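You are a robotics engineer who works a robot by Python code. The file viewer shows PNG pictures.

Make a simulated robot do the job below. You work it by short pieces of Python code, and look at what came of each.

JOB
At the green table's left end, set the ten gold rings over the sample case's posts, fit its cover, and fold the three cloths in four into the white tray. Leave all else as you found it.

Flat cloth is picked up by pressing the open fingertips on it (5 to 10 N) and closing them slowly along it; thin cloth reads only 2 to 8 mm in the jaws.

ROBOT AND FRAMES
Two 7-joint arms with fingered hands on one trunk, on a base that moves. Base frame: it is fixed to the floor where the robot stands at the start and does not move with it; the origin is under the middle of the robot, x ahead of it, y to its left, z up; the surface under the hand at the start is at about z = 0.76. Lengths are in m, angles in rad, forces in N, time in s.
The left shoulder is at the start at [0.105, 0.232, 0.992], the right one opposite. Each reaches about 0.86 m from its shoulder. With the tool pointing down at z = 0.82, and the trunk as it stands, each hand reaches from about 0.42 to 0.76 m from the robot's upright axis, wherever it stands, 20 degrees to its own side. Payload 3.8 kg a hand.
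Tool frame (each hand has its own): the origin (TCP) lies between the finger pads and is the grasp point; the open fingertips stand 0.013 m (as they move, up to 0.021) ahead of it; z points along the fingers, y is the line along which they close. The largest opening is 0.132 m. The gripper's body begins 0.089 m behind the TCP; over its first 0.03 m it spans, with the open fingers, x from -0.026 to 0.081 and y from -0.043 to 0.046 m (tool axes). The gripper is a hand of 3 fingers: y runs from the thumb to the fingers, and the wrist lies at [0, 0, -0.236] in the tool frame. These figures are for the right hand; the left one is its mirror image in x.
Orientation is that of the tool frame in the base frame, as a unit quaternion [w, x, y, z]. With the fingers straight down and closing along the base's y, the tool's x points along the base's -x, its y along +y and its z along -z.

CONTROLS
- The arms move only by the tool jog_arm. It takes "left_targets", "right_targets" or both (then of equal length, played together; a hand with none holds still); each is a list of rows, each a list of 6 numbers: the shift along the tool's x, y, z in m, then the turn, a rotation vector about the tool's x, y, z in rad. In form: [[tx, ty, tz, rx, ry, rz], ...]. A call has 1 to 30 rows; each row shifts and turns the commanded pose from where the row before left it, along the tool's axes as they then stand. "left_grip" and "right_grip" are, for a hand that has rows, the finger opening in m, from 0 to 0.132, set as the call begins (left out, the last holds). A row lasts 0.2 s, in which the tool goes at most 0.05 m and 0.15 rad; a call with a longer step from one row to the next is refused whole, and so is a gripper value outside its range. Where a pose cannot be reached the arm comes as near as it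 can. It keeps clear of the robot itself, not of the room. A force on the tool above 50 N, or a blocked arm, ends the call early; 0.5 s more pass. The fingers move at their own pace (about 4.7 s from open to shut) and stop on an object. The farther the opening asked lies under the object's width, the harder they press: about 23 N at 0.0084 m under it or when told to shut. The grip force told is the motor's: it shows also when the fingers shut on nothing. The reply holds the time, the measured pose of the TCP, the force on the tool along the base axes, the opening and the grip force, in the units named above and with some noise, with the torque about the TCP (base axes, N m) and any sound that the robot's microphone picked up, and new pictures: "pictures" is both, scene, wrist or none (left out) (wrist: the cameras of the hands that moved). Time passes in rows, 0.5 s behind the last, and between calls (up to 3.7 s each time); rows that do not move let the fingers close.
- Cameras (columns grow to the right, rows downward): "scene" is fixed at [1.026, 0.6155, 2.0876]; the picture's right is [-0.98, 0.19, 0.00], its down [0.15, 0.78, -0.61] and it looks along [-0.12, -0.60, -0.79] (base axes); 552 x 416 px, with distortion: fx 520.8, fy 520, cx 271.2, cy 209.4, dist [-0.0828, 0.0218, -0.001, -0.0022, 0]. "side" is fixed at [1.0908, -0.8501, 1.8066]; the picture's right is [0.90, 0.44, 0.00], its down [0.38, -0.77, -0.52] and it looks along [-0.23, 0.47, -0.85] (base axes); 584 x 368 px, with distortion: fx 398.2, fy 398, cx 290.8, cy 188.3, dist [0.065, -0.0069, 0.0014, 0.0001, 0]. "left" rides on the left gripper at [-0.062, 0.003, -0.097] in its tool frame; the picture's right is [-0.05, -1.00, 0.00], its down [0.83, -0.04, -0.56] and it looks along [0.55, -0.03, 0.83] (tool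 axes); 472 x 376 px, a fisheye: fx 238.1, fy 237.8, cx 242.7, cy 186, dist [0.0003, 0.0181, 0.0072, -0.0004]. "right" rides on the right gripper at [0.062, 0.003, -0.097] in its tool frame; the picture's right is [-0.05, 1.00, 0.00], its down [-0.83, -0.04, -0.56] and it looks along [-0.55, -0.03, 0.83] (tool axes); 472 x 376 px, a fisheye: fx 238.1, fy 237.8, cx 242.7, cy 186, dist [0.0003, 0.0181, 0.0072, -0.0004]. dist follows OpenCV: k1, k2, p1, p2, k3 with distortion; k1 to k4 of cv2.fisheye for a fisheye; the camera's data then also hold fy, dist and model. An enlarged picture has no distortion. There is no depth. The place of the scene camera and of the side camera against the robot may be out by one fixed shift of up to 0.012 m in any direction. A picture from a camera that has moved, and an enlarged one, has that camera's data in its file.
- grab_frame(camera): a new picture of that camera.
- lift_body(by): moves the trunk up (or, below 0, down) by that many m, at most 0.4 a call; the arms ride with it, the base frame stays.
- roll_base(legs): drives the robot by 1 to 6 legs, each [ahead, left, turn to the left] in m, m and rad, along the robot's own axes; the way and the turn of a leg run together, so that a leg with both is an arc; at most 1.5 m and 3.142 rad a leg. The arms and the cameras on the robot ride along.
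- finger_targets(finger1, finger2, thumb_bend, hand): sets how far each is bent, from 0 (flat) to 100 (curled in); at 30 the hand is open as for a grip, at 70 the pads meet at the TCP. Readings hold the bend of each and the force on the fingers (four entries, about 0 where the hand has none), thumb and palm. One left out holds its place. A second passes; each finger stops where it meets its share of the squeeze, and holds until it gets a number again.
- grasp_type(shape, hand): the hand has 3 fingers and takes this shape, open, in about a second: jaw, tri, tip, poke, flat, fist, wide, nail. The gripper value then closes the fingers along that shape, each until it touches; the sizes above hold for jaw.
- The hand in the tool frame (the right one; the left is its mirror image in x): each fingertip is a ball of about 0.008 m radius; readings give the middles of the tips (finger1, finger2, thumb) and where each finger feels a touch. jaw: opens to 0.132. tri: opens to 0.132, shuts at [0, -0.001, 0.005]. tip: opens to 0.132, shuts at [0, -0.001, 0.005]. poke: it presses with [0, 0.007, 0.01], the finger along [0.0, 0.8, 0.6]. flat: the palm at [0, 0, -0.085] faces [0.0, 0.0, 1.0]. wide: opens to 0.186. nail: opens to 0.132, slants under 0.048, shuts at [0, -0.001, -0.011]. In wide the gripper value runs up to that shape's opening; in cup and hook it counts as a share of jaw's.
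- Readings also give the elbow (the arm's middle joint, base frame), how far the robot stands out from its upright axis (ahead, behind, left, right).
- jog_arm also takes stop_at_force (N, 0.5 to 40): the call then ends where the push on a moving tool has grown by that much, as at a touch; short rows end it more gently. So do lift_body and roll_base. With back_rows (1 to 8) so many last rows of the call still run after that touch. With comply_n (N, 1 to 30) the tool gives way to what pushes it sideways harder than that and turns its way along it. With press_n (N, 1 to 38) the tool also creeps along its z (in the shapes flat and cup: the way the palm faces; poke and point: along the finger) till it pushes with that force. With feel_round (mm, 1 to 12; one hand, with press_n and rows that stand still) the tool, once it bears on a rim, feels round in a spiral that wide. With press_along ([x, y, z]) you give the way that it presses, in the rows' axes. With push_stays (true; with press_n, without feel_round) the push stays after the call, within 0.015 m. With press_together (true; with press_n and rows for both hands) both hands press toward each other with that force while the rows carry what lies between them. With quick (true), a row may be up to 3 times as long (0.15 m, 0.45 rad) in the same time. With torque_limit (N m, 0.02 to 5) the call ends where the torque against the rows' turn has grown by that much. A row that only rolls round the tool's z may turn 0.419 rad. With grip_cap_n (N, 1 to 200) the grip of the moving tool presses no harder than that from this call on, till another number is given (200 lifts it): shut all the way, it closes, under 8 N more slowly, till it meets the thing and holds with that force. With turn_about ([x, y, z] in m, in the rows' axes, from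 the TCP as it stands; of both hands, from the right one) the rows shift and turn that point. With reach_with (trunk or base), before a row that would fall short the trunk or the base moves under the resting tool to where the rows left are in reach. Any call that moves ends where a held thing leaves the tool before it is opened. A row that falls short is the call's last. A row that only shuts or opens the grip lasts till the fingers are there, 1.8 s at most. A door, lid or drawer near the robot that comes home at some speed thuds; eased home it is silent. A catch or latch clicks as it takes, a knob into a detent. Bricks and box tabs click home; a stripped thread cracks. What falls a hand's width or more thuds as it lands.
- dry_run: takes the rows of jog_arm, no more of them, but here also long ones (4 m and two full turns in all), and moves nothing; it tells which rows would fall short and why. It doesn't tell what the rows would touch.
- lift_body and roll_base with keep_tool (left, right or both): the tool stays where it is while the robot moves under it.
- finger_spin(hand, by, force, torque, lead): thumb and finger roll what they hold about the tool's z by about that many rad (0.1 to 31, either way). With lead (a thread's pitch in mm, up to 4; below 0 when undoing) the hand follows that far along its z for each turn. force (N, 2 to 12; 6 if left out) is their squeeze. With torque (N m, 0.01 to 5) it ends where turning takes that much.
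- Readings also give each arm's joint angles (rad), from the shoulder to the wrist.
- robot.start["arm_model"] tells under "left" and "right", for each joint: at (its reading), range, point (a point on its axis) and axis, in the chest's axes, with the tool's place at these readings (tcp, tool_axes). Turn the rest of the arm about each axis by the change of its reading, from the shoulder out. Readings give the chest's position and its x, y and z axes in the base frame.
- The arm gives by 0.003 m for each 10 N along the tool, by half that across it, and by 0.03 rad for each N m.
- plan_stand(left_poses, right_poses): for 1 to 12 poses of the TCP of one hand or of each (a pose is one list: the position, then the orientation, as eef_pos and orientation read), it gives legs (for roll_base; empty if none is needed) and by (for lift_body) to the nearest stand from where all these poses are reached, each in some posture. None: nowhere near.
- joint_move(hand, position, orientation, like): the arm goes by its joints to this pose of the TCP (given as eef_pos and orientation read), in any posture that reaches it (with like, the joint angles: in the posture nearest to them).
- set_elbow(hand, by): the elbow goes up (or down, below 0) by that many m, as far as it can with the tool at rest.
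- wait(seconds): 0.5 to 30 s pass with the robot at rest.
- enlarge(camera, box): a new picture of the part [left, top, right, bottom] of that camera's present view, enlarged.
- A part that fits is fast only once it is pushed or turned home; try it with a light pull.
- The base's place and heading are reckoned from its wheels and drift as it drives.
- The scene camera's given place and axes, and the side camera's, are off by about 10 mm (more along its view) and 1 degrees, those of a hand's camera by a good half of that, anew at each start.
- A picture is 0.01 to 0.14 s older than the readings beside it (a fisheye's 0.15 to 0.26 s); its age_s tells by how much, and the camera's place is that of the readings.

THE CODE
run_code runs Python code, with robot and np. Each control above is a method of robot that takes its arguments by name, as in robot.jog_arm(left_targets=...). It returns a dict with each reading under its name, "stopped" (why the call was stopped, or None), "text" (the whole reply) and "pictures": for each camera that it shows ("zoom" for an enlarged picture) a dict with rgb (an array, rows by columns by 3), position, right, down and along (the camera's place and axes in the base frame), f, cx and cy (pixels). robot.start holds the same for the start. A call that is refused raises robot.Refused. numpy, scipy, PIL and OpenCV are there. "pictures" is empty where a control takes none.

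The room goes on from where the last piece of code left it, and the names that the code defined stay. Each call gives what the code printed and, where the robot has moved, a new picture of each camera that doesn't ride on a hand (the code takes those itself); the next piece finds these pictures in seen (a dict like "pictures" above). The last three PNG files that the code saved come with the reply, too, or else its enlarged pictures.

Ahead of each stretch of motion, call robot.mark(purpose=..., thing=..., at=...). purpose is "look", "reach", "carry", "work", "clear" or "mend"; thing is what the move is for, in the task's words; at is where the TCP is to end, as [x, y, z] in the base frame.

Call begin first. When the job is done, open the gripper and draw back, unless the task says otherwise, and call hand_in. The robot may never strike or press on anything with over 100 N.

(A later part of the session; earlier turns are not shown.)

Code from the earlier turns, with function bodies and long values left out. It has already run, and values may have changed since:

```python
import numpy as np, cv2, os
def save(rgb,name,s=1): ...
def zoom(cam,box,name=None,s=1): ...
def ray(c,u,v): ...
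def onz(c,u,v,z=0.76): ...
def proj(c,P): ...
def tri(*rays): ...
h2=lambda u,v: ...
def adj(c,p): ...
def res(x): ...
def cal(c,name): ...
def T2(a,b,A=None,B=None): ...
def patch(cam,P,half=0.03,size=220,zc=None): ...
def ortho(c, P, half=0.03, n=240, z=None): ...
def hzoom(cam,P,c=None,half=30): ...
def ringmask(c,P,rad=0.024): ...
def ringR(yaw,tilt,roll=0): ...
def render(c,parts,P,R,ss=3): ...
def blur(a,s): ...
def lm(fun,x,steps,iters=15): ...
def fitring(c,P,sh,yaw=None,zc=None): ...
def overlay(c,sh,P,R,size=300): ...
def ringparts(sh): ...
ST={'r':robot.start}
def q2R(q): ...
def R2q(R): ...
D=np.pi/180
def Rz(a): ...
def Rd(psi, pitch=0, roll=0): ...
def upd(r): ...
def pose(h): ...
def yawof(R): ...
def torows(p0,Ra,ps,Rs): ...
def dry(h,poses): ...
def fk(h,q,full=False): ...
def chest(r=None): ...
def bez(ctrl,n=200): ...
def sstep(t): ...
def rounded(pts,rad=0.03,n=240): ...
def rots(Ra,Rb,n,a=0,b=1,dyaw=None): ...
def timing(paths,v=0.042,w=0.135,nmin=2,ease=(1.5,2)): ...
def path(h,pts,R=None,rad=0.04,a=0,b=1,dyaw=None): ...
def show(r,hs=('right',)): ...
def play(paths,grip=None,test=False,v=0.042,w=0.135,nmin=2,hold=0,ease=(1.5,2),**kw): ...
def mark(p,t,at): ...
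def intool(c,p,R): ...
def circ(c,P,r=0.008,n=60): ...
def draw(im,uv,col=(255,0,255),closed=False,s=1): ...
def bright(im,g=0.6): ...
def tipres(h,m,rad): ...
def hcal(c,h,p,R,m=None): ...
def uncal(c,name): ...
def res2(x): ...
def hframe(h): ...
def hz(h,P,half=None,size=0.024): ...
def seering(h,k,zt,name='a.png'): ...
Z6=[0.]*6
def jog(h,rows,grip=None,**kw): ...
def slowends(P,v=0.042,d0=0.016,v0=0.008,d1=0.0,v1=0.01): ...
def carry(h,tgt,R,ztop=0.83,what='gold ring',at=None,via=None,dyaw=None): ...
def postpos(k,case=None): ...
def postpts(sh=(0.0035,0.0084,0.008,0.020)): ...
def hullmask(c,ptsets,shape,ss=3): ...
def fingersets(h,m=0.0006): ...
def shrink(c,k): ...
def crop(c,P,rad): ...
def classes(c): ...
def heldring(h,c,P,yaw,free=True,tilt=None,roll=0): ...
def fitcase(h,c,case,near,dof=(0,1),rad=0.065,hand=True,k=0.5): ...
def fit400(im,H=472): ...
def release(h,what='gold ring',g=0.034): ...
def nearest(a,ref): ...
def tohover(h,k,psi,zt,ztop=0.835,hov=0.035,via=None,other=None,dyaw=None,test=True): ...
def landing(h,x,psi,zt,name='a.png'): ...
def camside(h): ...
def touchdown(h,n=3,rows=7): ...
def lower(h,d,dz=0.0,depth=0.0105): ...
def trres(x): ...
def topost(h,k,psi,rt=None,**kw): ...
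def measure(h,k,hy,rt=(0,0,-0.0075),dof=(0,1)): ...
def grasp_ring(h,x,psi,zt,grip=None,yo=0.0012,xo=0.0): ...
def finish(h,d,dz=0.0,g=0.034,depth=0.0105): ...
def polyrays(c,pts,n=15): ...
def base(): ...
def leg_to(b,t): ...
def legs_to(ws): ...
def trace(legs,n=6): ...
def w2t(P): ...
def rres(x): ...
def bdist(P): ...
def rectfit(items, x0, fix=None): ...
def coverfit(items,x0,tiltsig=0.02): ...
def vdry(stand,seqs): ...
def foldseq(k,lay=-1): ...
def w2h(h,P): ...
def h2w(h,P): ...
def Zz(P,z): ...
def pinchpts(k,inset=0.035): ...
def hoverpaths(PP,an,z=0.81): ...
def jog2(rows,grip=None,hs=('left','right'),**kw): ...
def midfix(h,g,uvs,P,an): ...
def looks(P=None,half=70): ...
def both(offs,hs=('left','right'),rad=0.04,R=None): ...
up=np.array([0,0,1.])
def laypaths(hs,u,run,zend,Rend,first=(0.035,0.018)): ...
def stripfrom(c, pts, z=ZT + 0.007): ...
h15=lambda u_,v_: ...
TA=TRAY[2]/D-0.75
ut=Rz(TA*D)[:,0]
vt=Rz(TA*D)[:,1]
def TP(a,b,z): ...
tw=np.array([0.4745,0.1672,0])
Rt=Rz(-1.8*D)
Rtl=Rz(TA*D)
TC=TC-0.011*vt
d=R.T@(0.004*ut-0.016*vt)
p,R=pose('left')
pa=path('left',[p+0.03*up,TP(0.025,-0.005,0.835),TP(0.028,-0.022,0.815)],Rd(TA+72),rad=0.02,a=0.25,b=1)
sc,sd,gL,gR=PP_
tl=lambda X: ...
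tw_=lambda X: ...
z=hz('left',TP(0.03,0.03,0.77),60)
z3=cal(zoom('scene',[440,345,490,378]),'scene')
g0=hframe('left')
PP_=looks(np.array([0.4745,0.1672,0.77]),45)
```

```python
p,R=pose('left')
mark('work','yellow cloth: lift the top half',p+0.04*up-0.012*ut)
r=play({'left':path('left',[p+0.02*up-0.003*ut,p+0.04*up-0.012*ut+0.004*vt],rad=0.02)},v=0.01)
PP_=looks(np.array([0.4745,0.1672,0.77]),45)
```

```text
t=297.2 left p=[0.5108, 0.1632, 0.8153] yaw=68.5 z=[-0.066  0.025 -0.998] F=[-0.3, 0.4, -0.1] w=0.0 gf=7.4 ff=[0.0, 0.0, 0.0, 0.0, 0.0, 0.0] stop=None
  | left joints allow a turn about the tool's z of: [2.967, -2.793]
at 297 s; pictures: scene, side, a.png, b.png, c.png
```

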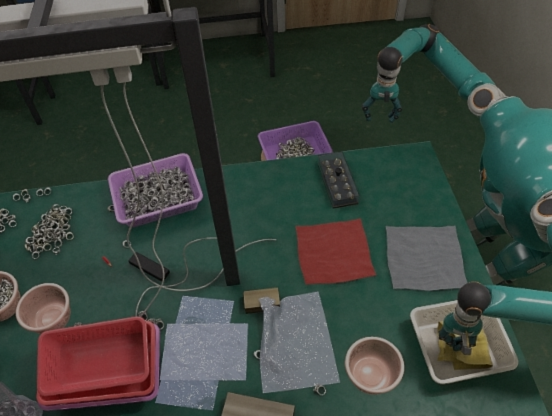

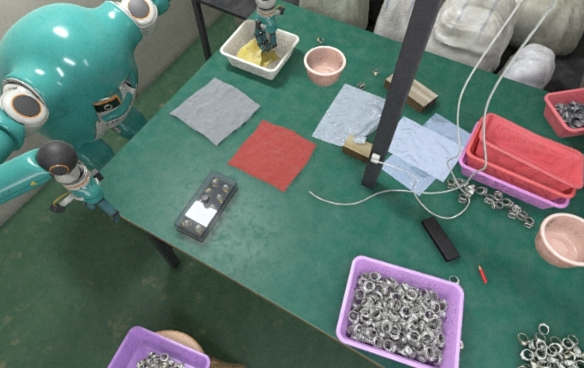

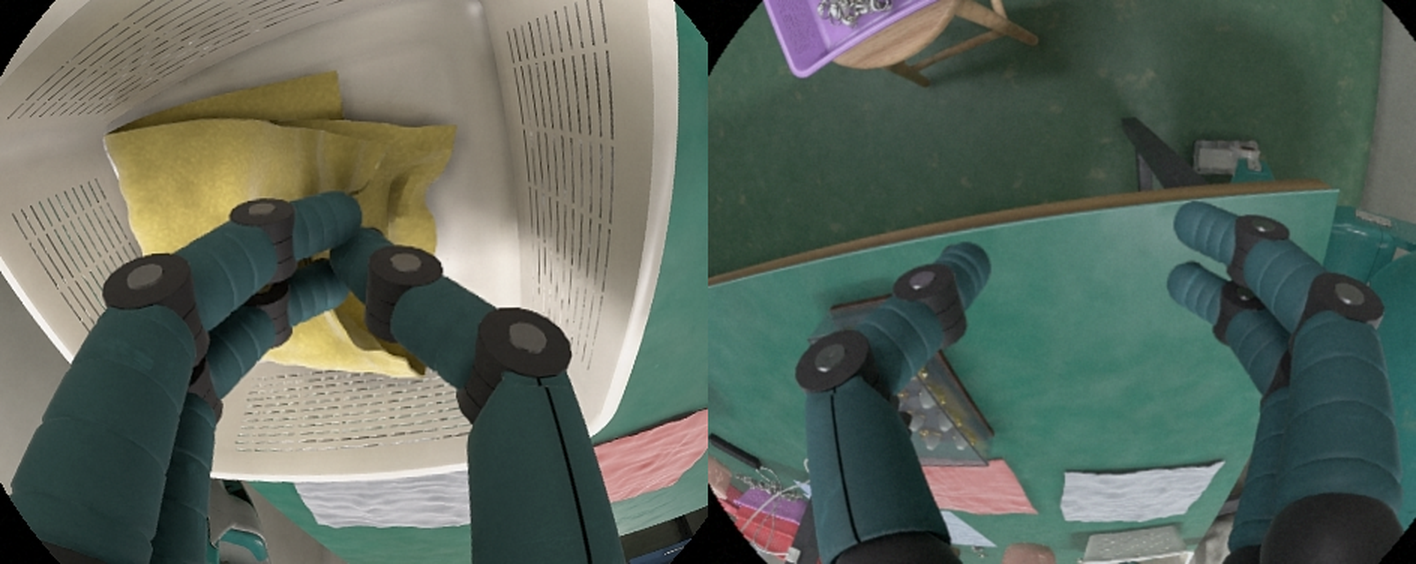

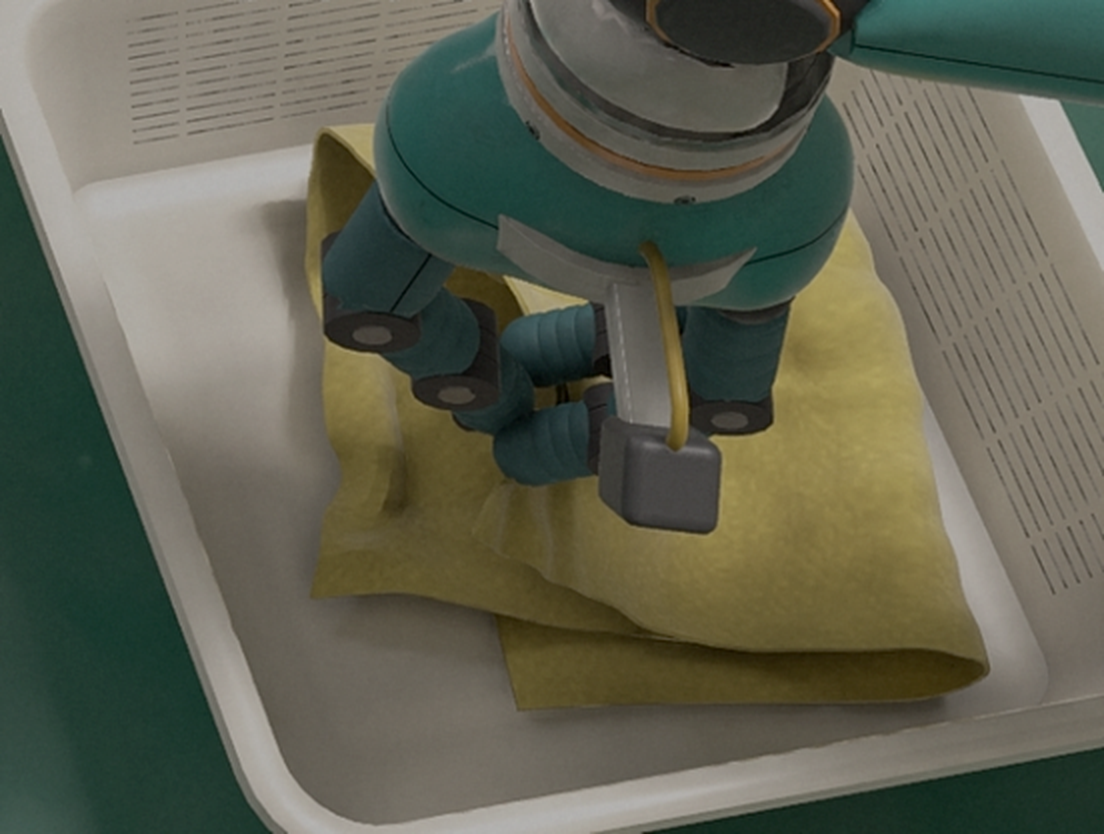

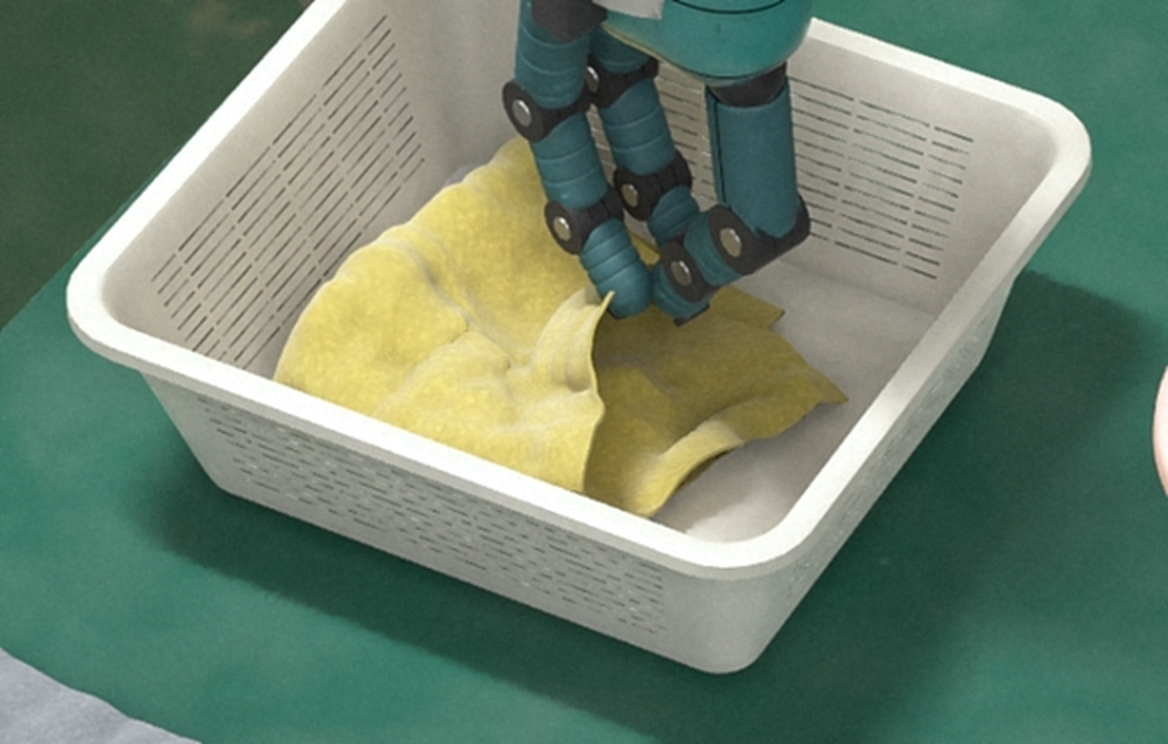

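```python
z=hz('left',TP(0.04,0.02,0.765),55);save(bright(z['rgb'],0.8),'a.png',2)
z3=cal(zoom('scene',[436,326,484,374]),'scene');save(bright(z3['rgb'],0.55),'b.png',2)
z2=cal(zoom('side',[250,42,286,72]),'side');save(z2['rgb'],'c.png',2)
```

```text
at 297 s; pictures: a.png, b.png, c.png
```

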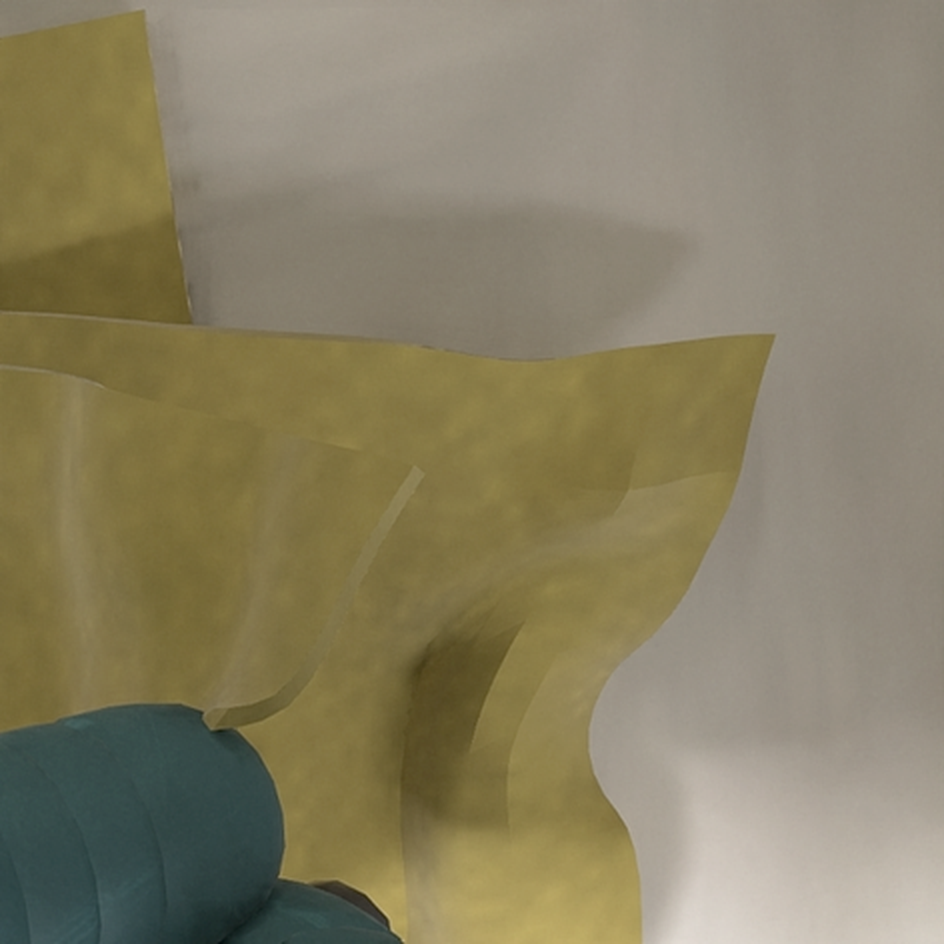

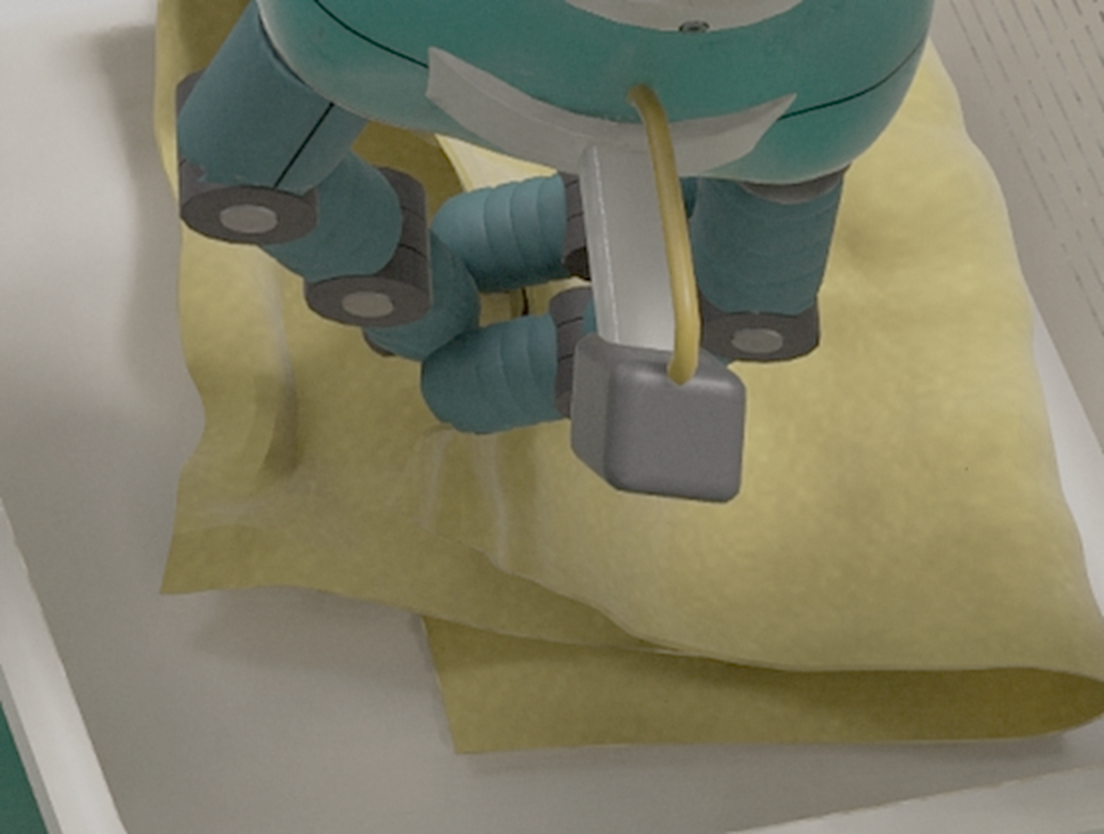

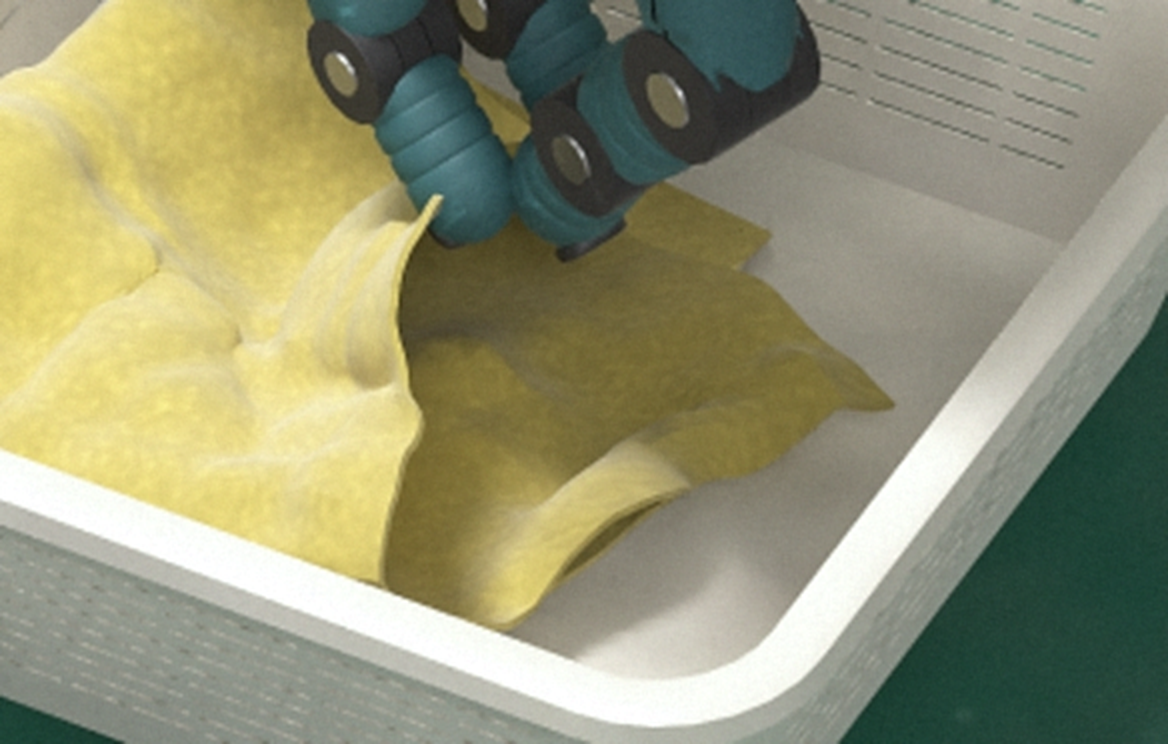

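```python
n_=Rz((TA-19)*D)[:,0]
e=np.array([0.5225,0.1588,0.789])+0.006*n_
mark('work','yellow cloth: lay the top layer back',e)
r=play({'left':path('left',[e+0.008*up-0.002*n_,e],rad=0.01)},v=0.01)
r=play({'left':path('left',[e+0.004*n_+0.004*up])},grip={'left':0.033},v=0.002,nmin=3,grip_cap_n=200)
mark('reach','yellow cloth: corners',TP(0.036,0.034,0.805))
r=play({'left':path('left',[e+0.004*n_+0.02*up,TP(0.036,0.03,0.815)],Rd(TA+71,pitch=-13,roll=0),rad=0.015,a=0.2)},v=0.018)
PP_=looks(np.array([0.4745,0.1672,0.77]),45)
```

```text
t=298.5 left p=[0.5275, 0.1573, 0.7884] yaw=68.5 z=[-0.067  0.027 -0.997] F=[-0.5, 0.7, 0.2] w=0.0 gf=7.1 ff=[0.1, 0.0, 0.0, 0.0, 0.1, 0.0] stop=None
  | left joints allow a turn about the tool's z of: [2.967, -2.793]
t=300.7 left p=[0.5317, 0.1547, 0.7937] yaw=68.5 z=[-0.067  0.027 -0.997] F=[-0.5, 0.4, 0.1] w=0.0321 gf=0.1 ff=[0.0, 0.0, 0.0, 0.1, 0.3, 0.0] stop=None
  | left joints allow a turn about the tool's z of: [2.967, -2.793]
t=302.0 left p=[0.5274, 0.1864, 0.8149] yaw=68.2 z=[-0.08  -0.208 -0.975] F=[-0.2, 0.4, 0.0] w=0.0321 gf=0.0 ff=[0.0, 0.0, 0.0, 0.0, 0.0, 0.0] stop=None
  | left joints allow a turn about the tool's z of: [2.793, -3.142]
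at 302 s; pictures: scene, side, a.png, b.png, c.png
```

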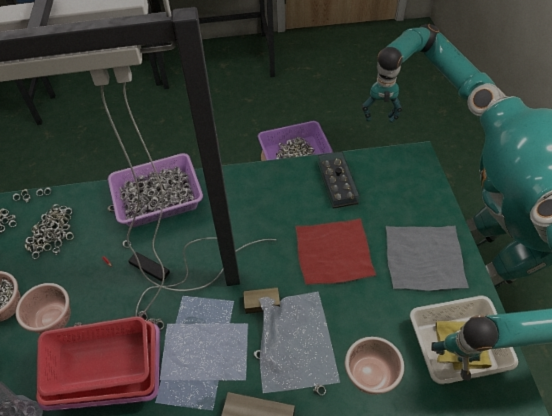

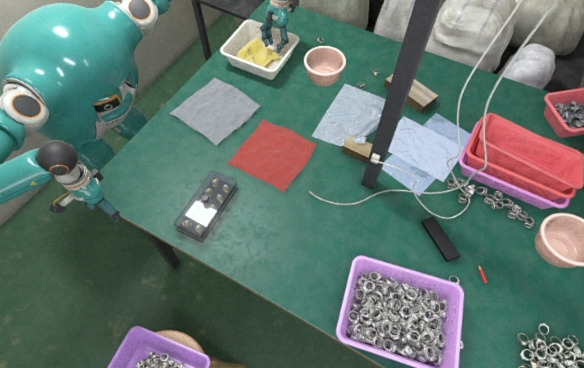

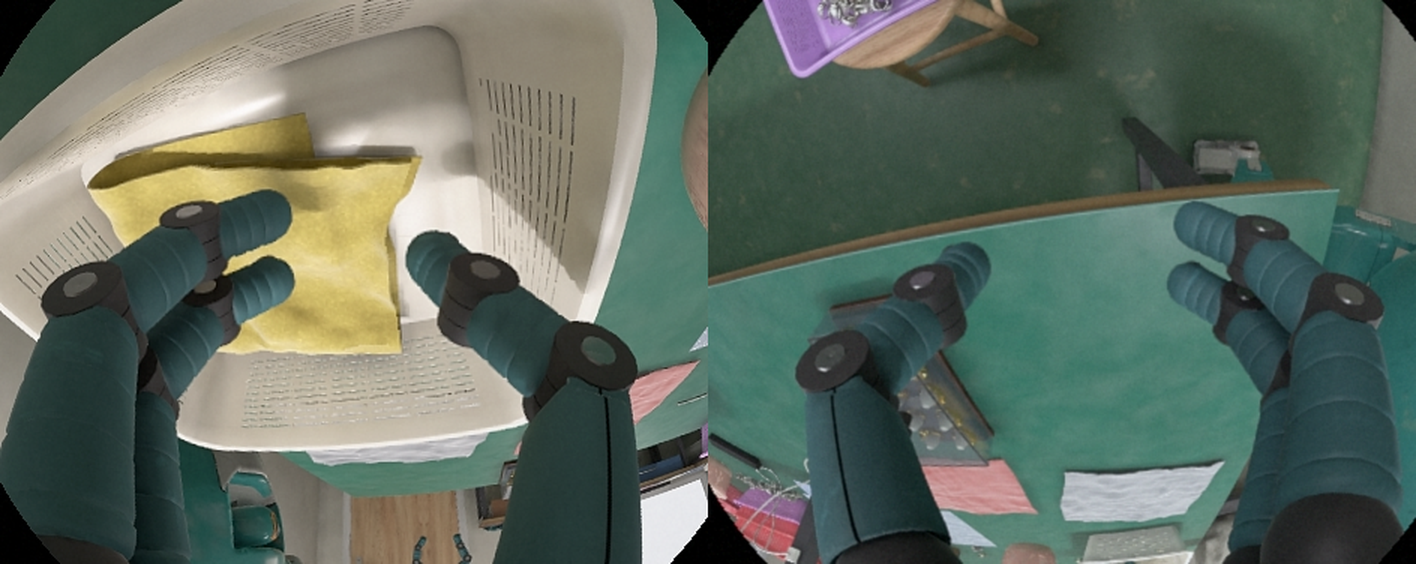

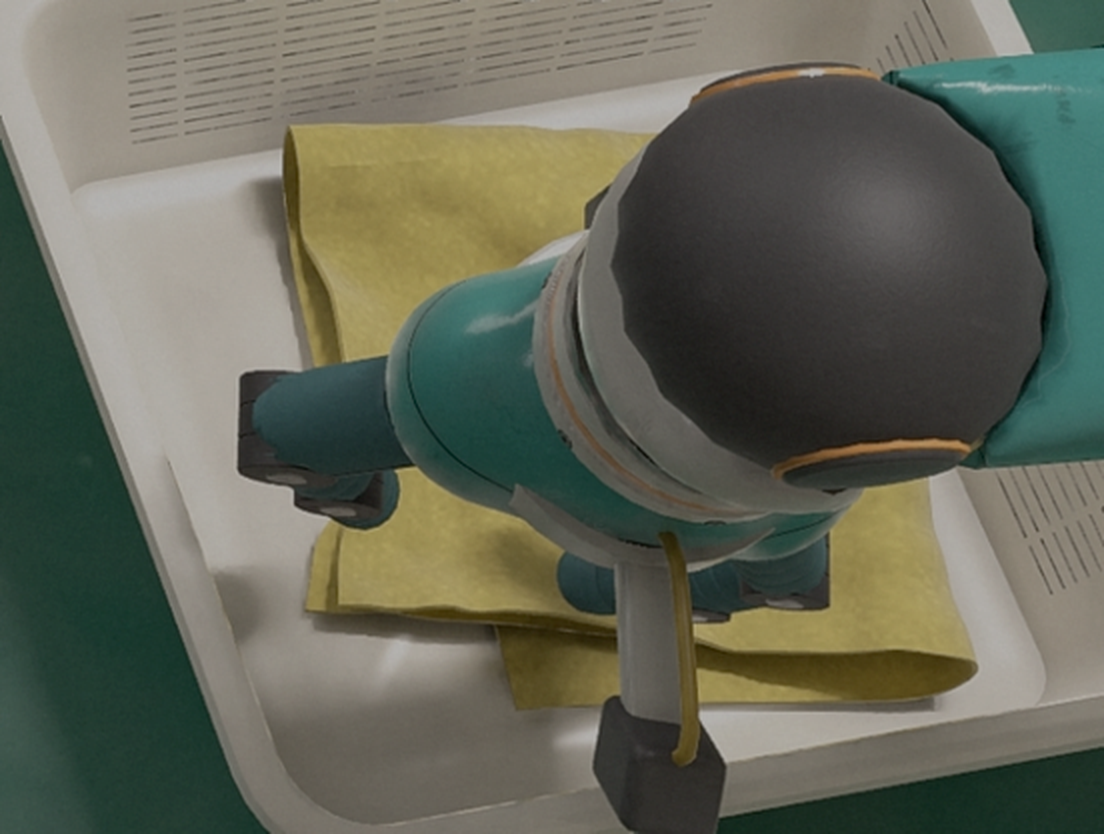

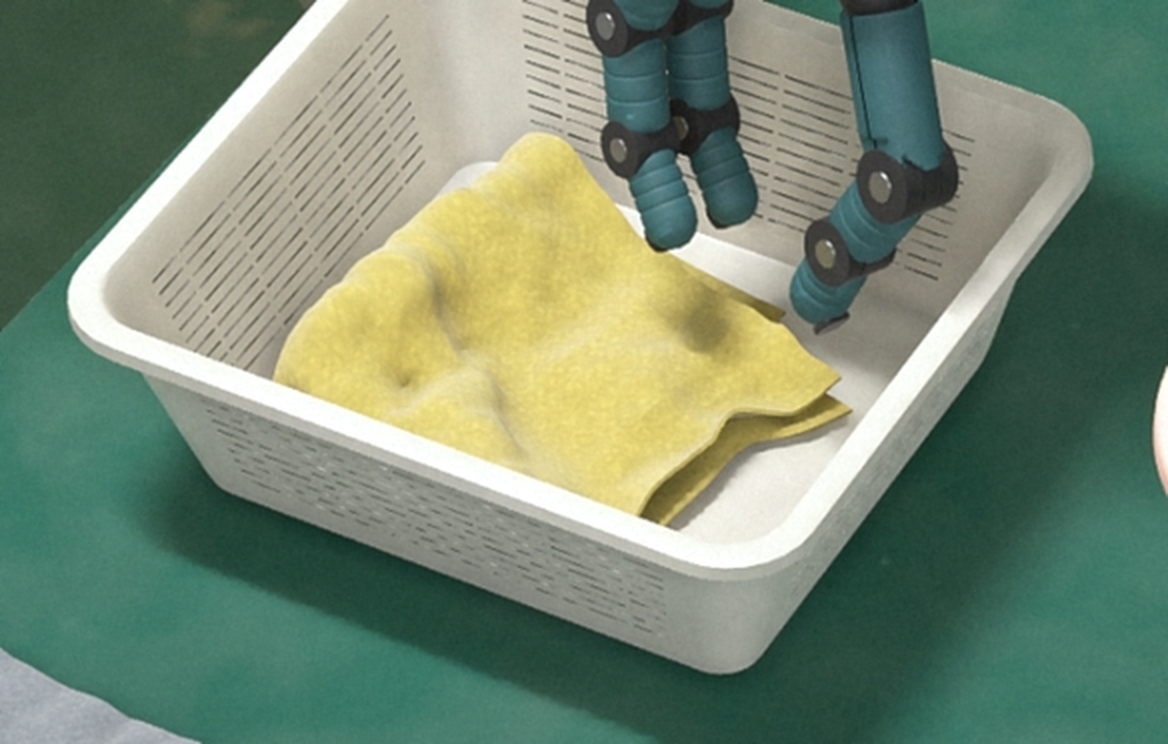

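```python
sc,sd,gL,gR=PP_
z=hz('left',TP(0.045,0.04,0.765),50);save(bright(z['rgb'],1.1),'a.png',2);zL=z
for nm,A,zz in [('L1',(304,113),0.764),('L1/stack edge',(313,156),0.765),('L4',(413,160),0.773),('L3',(422,156),0.766),('floor corner +x+y',(452,30),0.763)]:
    print(nm,tl(onz(gL,*h15(*A),zz)))
for nm,A,B in [('L4 corner',(338,606),(839,378)),('L3 corner',(305,610),(851,410)),('L1',(514,709),(783,311))]:
    X,e=T2(A,B,sc,sd);print(nm,tw_(X),np.round(e,4))
p,R=pose('left')
for t in ST['r']['left_fingertips']: print(tl(p+R@np.array(t)))
print(tl(p))
```

```text
L1 [0.0273 0.0605 0.764 ]
L1/stack edge [0.0244 0.043  0.765 ]
L4 [0.0609 0.035  0.773 ]
L3 [0.0646 0.0321 0.766 ]
floor corner +x+y [0.0846 0.0764 0.763 ]
L4 corner [0.063  0.0316 0.7694] [0.0002 0.0002]
L3 corner [0.0681 0.0288 0.762 ] [0. 0.]
L1 [0.0303 0.0578 0.7608] [0.0005 0.0005]
[0.0167 0.0487 0.8076]
[0.0084 0.0267 0.8115]
[0.0608 0.0207 0.8095]
[0.0367 0.0302 0.8149]
at 302 s; pictures: a.png
```

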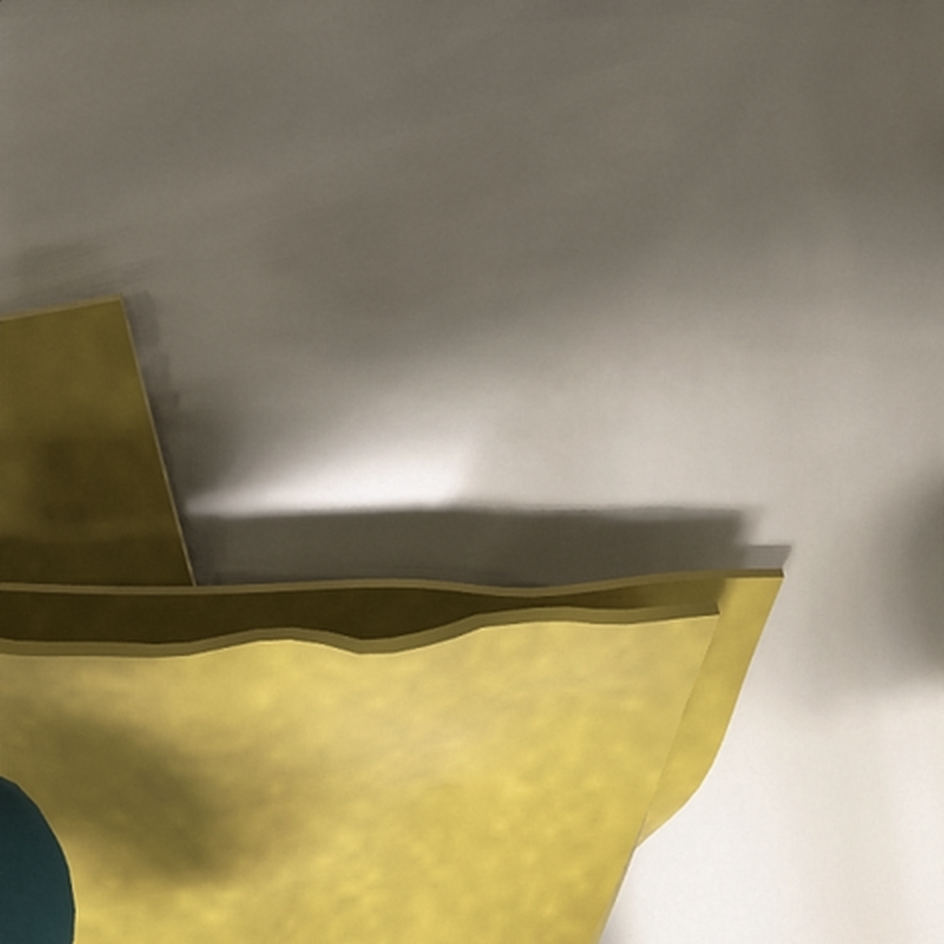

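```python
p,R=pose('left');pw=h2w('left',p);Rw=Rz(0.75*D)@R
def intoolplane(cam,uv,x0):
    o,d=ray(cam,*h2(*uv));ot=Rw.T@(o-pw);dt=Rw.T@d;return ot+dt*(x0-ot[0])/dt[0]
print('tool x axis',Rw[:,0])
for nm,uv,x0 in [('thumb mid joint',(880,183),0.011),('thumb dist joint',(822,253),0.010),('thumb tip',(818,298),0.0),('f mid joint',(603,25),0.022),('f dist joint',(618,150),0.021),('f tip',(670,222),0.012)]:
    print(nm,np.round(intoolplane(sd,uv,x0),4))
print(ST['r']['left_fingertips'])
# rim inner edge from the scene picture
for uv in [(35,55),(268,745),(330,818),(1100,690),(170,460)]:
    print(tw_(onz(sc,*h2(*uv),0.825)))
```

```text
tool x axis [-0.3508 -0.9096  0.2227]
thumb mid joint [ 0.011  -0.0611 -0.0555]
thumb dist joint [ 0.01   -0.0432 -0.0246]
thumb tip [ 0.     -0.0351 -0.0033]
f mid joint [ 0.022   0.0388 -0.0532]
f dist joint [ 0.021   0.0285 -0.0209]
f tip [ 0.012   0.0138 -0.0039]
[[-0.0122, 0.025, 0.0046], [0.0116, 0.0256, 0.0061], [-0.0002, -0.0259, 0.0056]]
[ 0.1037 -0.0836  0.825 ]
[0.1084 0.0757 0.825 ]
[0.1013 0.0926 0.825 ]
[-0.0657  0.0953  0.825 ]
[0.1069 0.0127 0.825 ]
at 302 s; pictures: none, as the robot has not moved
```

```python
e=TP(0.029,0.037,0.785)
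mark('work','yellow cloth: draw the corners together',Zz(e,0.779))
r=play({'left':path('left',[Zz(e,0.80),e],Rd(TA+71,pitch=-15,roll=3),rad=0.012,b=0.8)},v=0.014)
r=jog('left',[Z6]*5,press_n=5)
g0=hframe('left')
r=jog('left',[Z6]*7,grip=0.004,press_n=5,grip_cap_n=7.5)
PP_=looks(np.array([0.4745,0.1672,0.77]),45)
save(np.hstack([bright(g0['rgb'],0.9),bright(PP_[2]['rgb'],0.9)]),'a.png',1.5)
```

```text
t=303.2 left p=[0.5197, 0.1933, 0.7851] yaw=68.7 z=[-0.144 -0.225 -0.964] F=[-0.2, 0.4, 0.3] w=0.0321 gf=0.1 ff=[0.0, 0.1, 0.0, 0.0, 0.1, 0.0] stop=None
  | left joints allow a turn about the tool's z of: [2.618, -3.142]
t=304.6 left p=[0.5186, 0.1913, 0.7789] yaw=68.7 z=[-0.14  -0.224 -0.964] F=[-0.3, 0.7, 4.5] w=0.0323 gf=0.1 ff=[0.0, 0.0, 0.0, 0.0, 0.0, 0.1] stop=None
  | left joints allow a turn about the tool's z of: [2.618, -3.142]
t=307.4 left p=[0.5183, 0.1913, 0.7779] yaw=68.7 z=[-0.143 -0.224 -0.964] F=[-0.1, 0.6, 5.2] w=0.0032 gf=1.1 ff=[0.3, 0.0, 0.0, 0.0, 0.1, 0.0] stop=None
  | left joints allow a turn about the tool's z of: [2.618, -3.142]
at 307 s; pictures: scene, side, b.png, c.png, a.png
```

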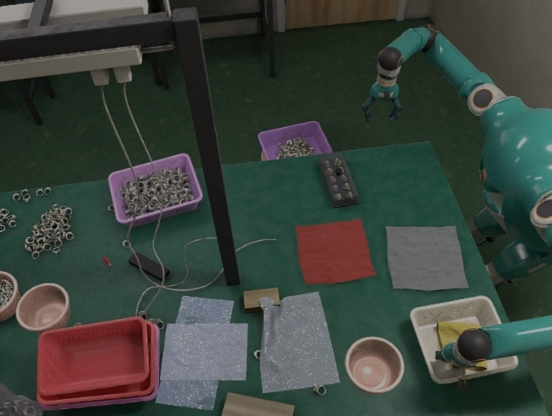

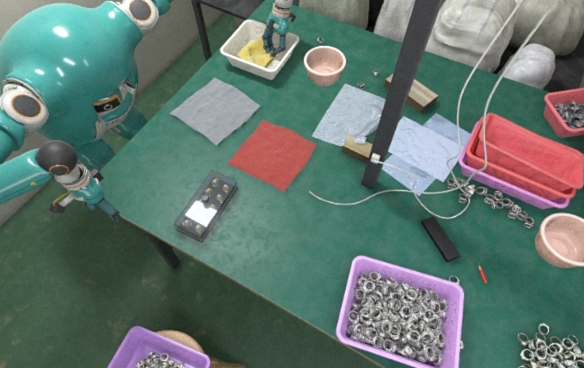

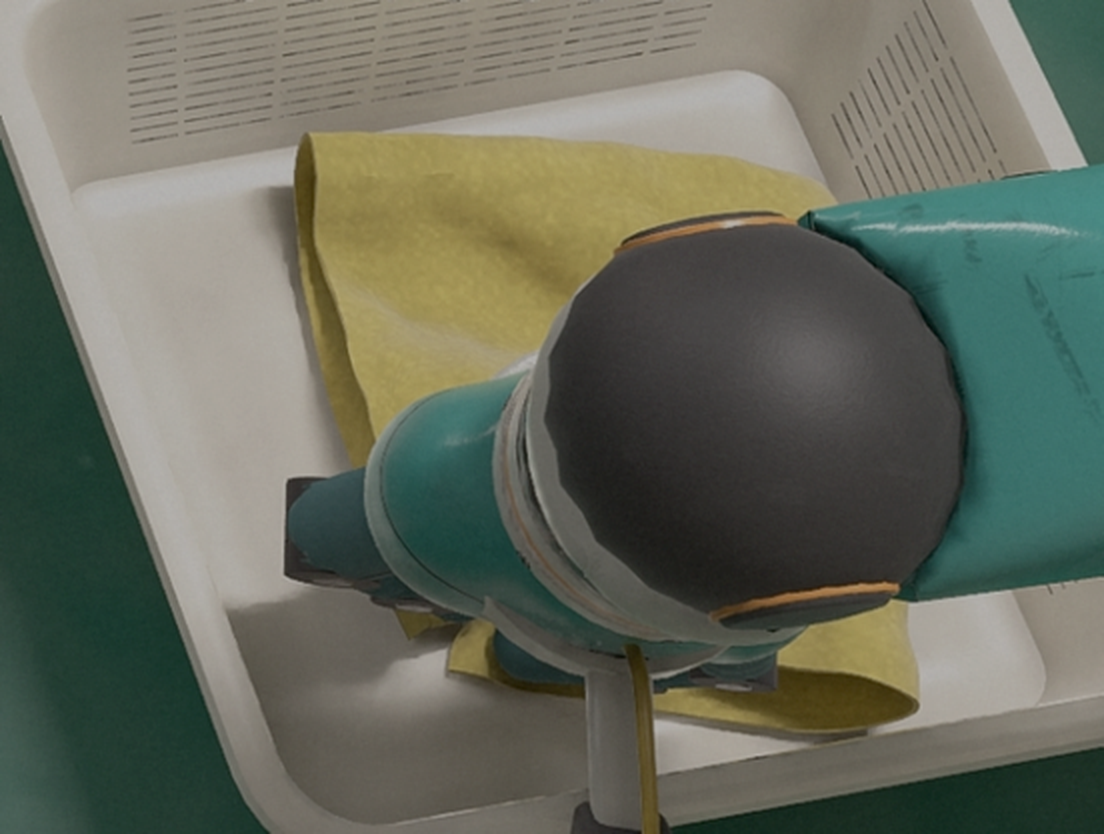

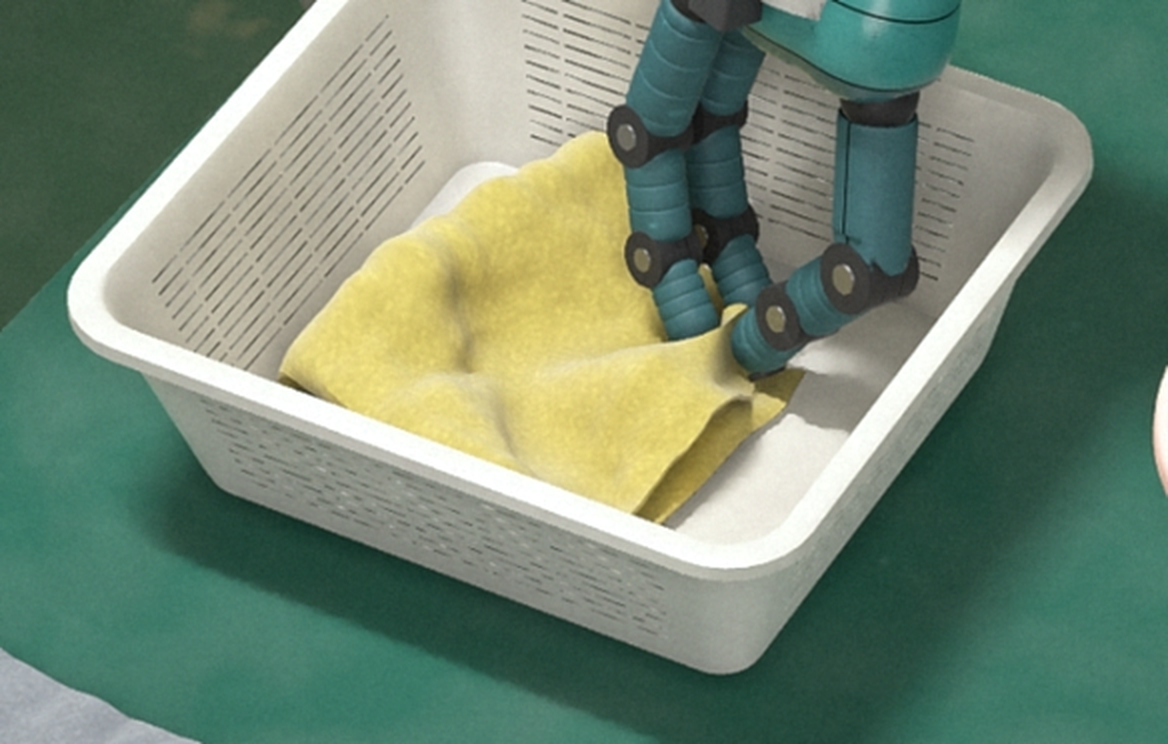

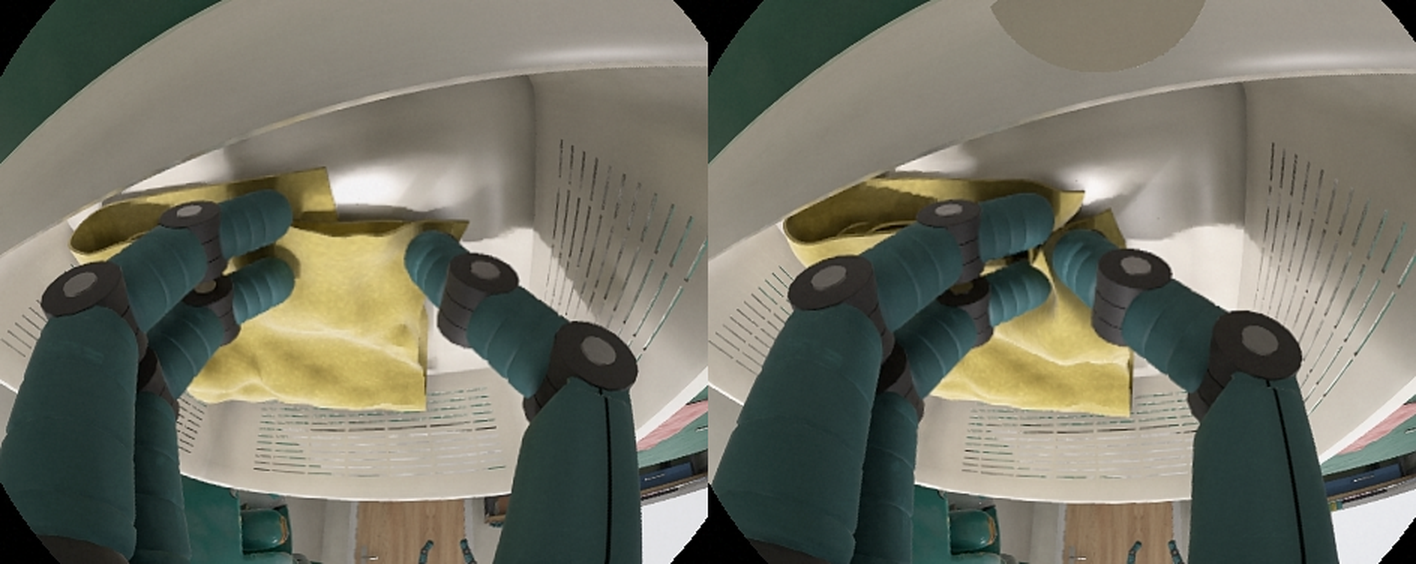

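```python
p,R=pose('left')
mark('work','yellow cloth: lift the upper layers',p+0.04*up-0.015*ut)
r=jog('left',[Z6]*2,grip=0,grip_cap_n=7.5)
r=play({'left':path('left',[p+0.02*up-0.003*ut-0.002*vt,p+0.042*up-0.015*ut-0.006*vt],Rd(TA+76,pitch=-10,roll=0),rad=0.02,a=0.2)},v=0.01)
PP_=looks(np.array([0.4745,0.1672,0.77]),45)
```

```text
t=308.0 left p=[0.5181, 0.1913, 0.7777] yaw=68.7 z=[-0.143 -0.224 -0.964] F=[-0.6, 0.1, 4.1] w=0.0027 gf=7.3 ff=[0.1, 0.0, 0.1, 0.0, 0.1, 0.0] stop=None
  | left joints allow a turn about the tool's z of: [2.618, -3.142]
t=309.8 left p=[0.5031, 0.186, 0.8191] yaw=73.6 z=[-0.047 -0.167 -0.985] F=[-0.4, 0.4, -0.1] w=0.0018 gf=7.2 ff=[0.0, 0.0, 0.0, 0.0, 0.0, 0.0] stop=None
  | left joints allow a turn about the tool's z of: [2.793, -3.142]
at 310 s; pictures: scene, side, a.png, b.png, c.png
```

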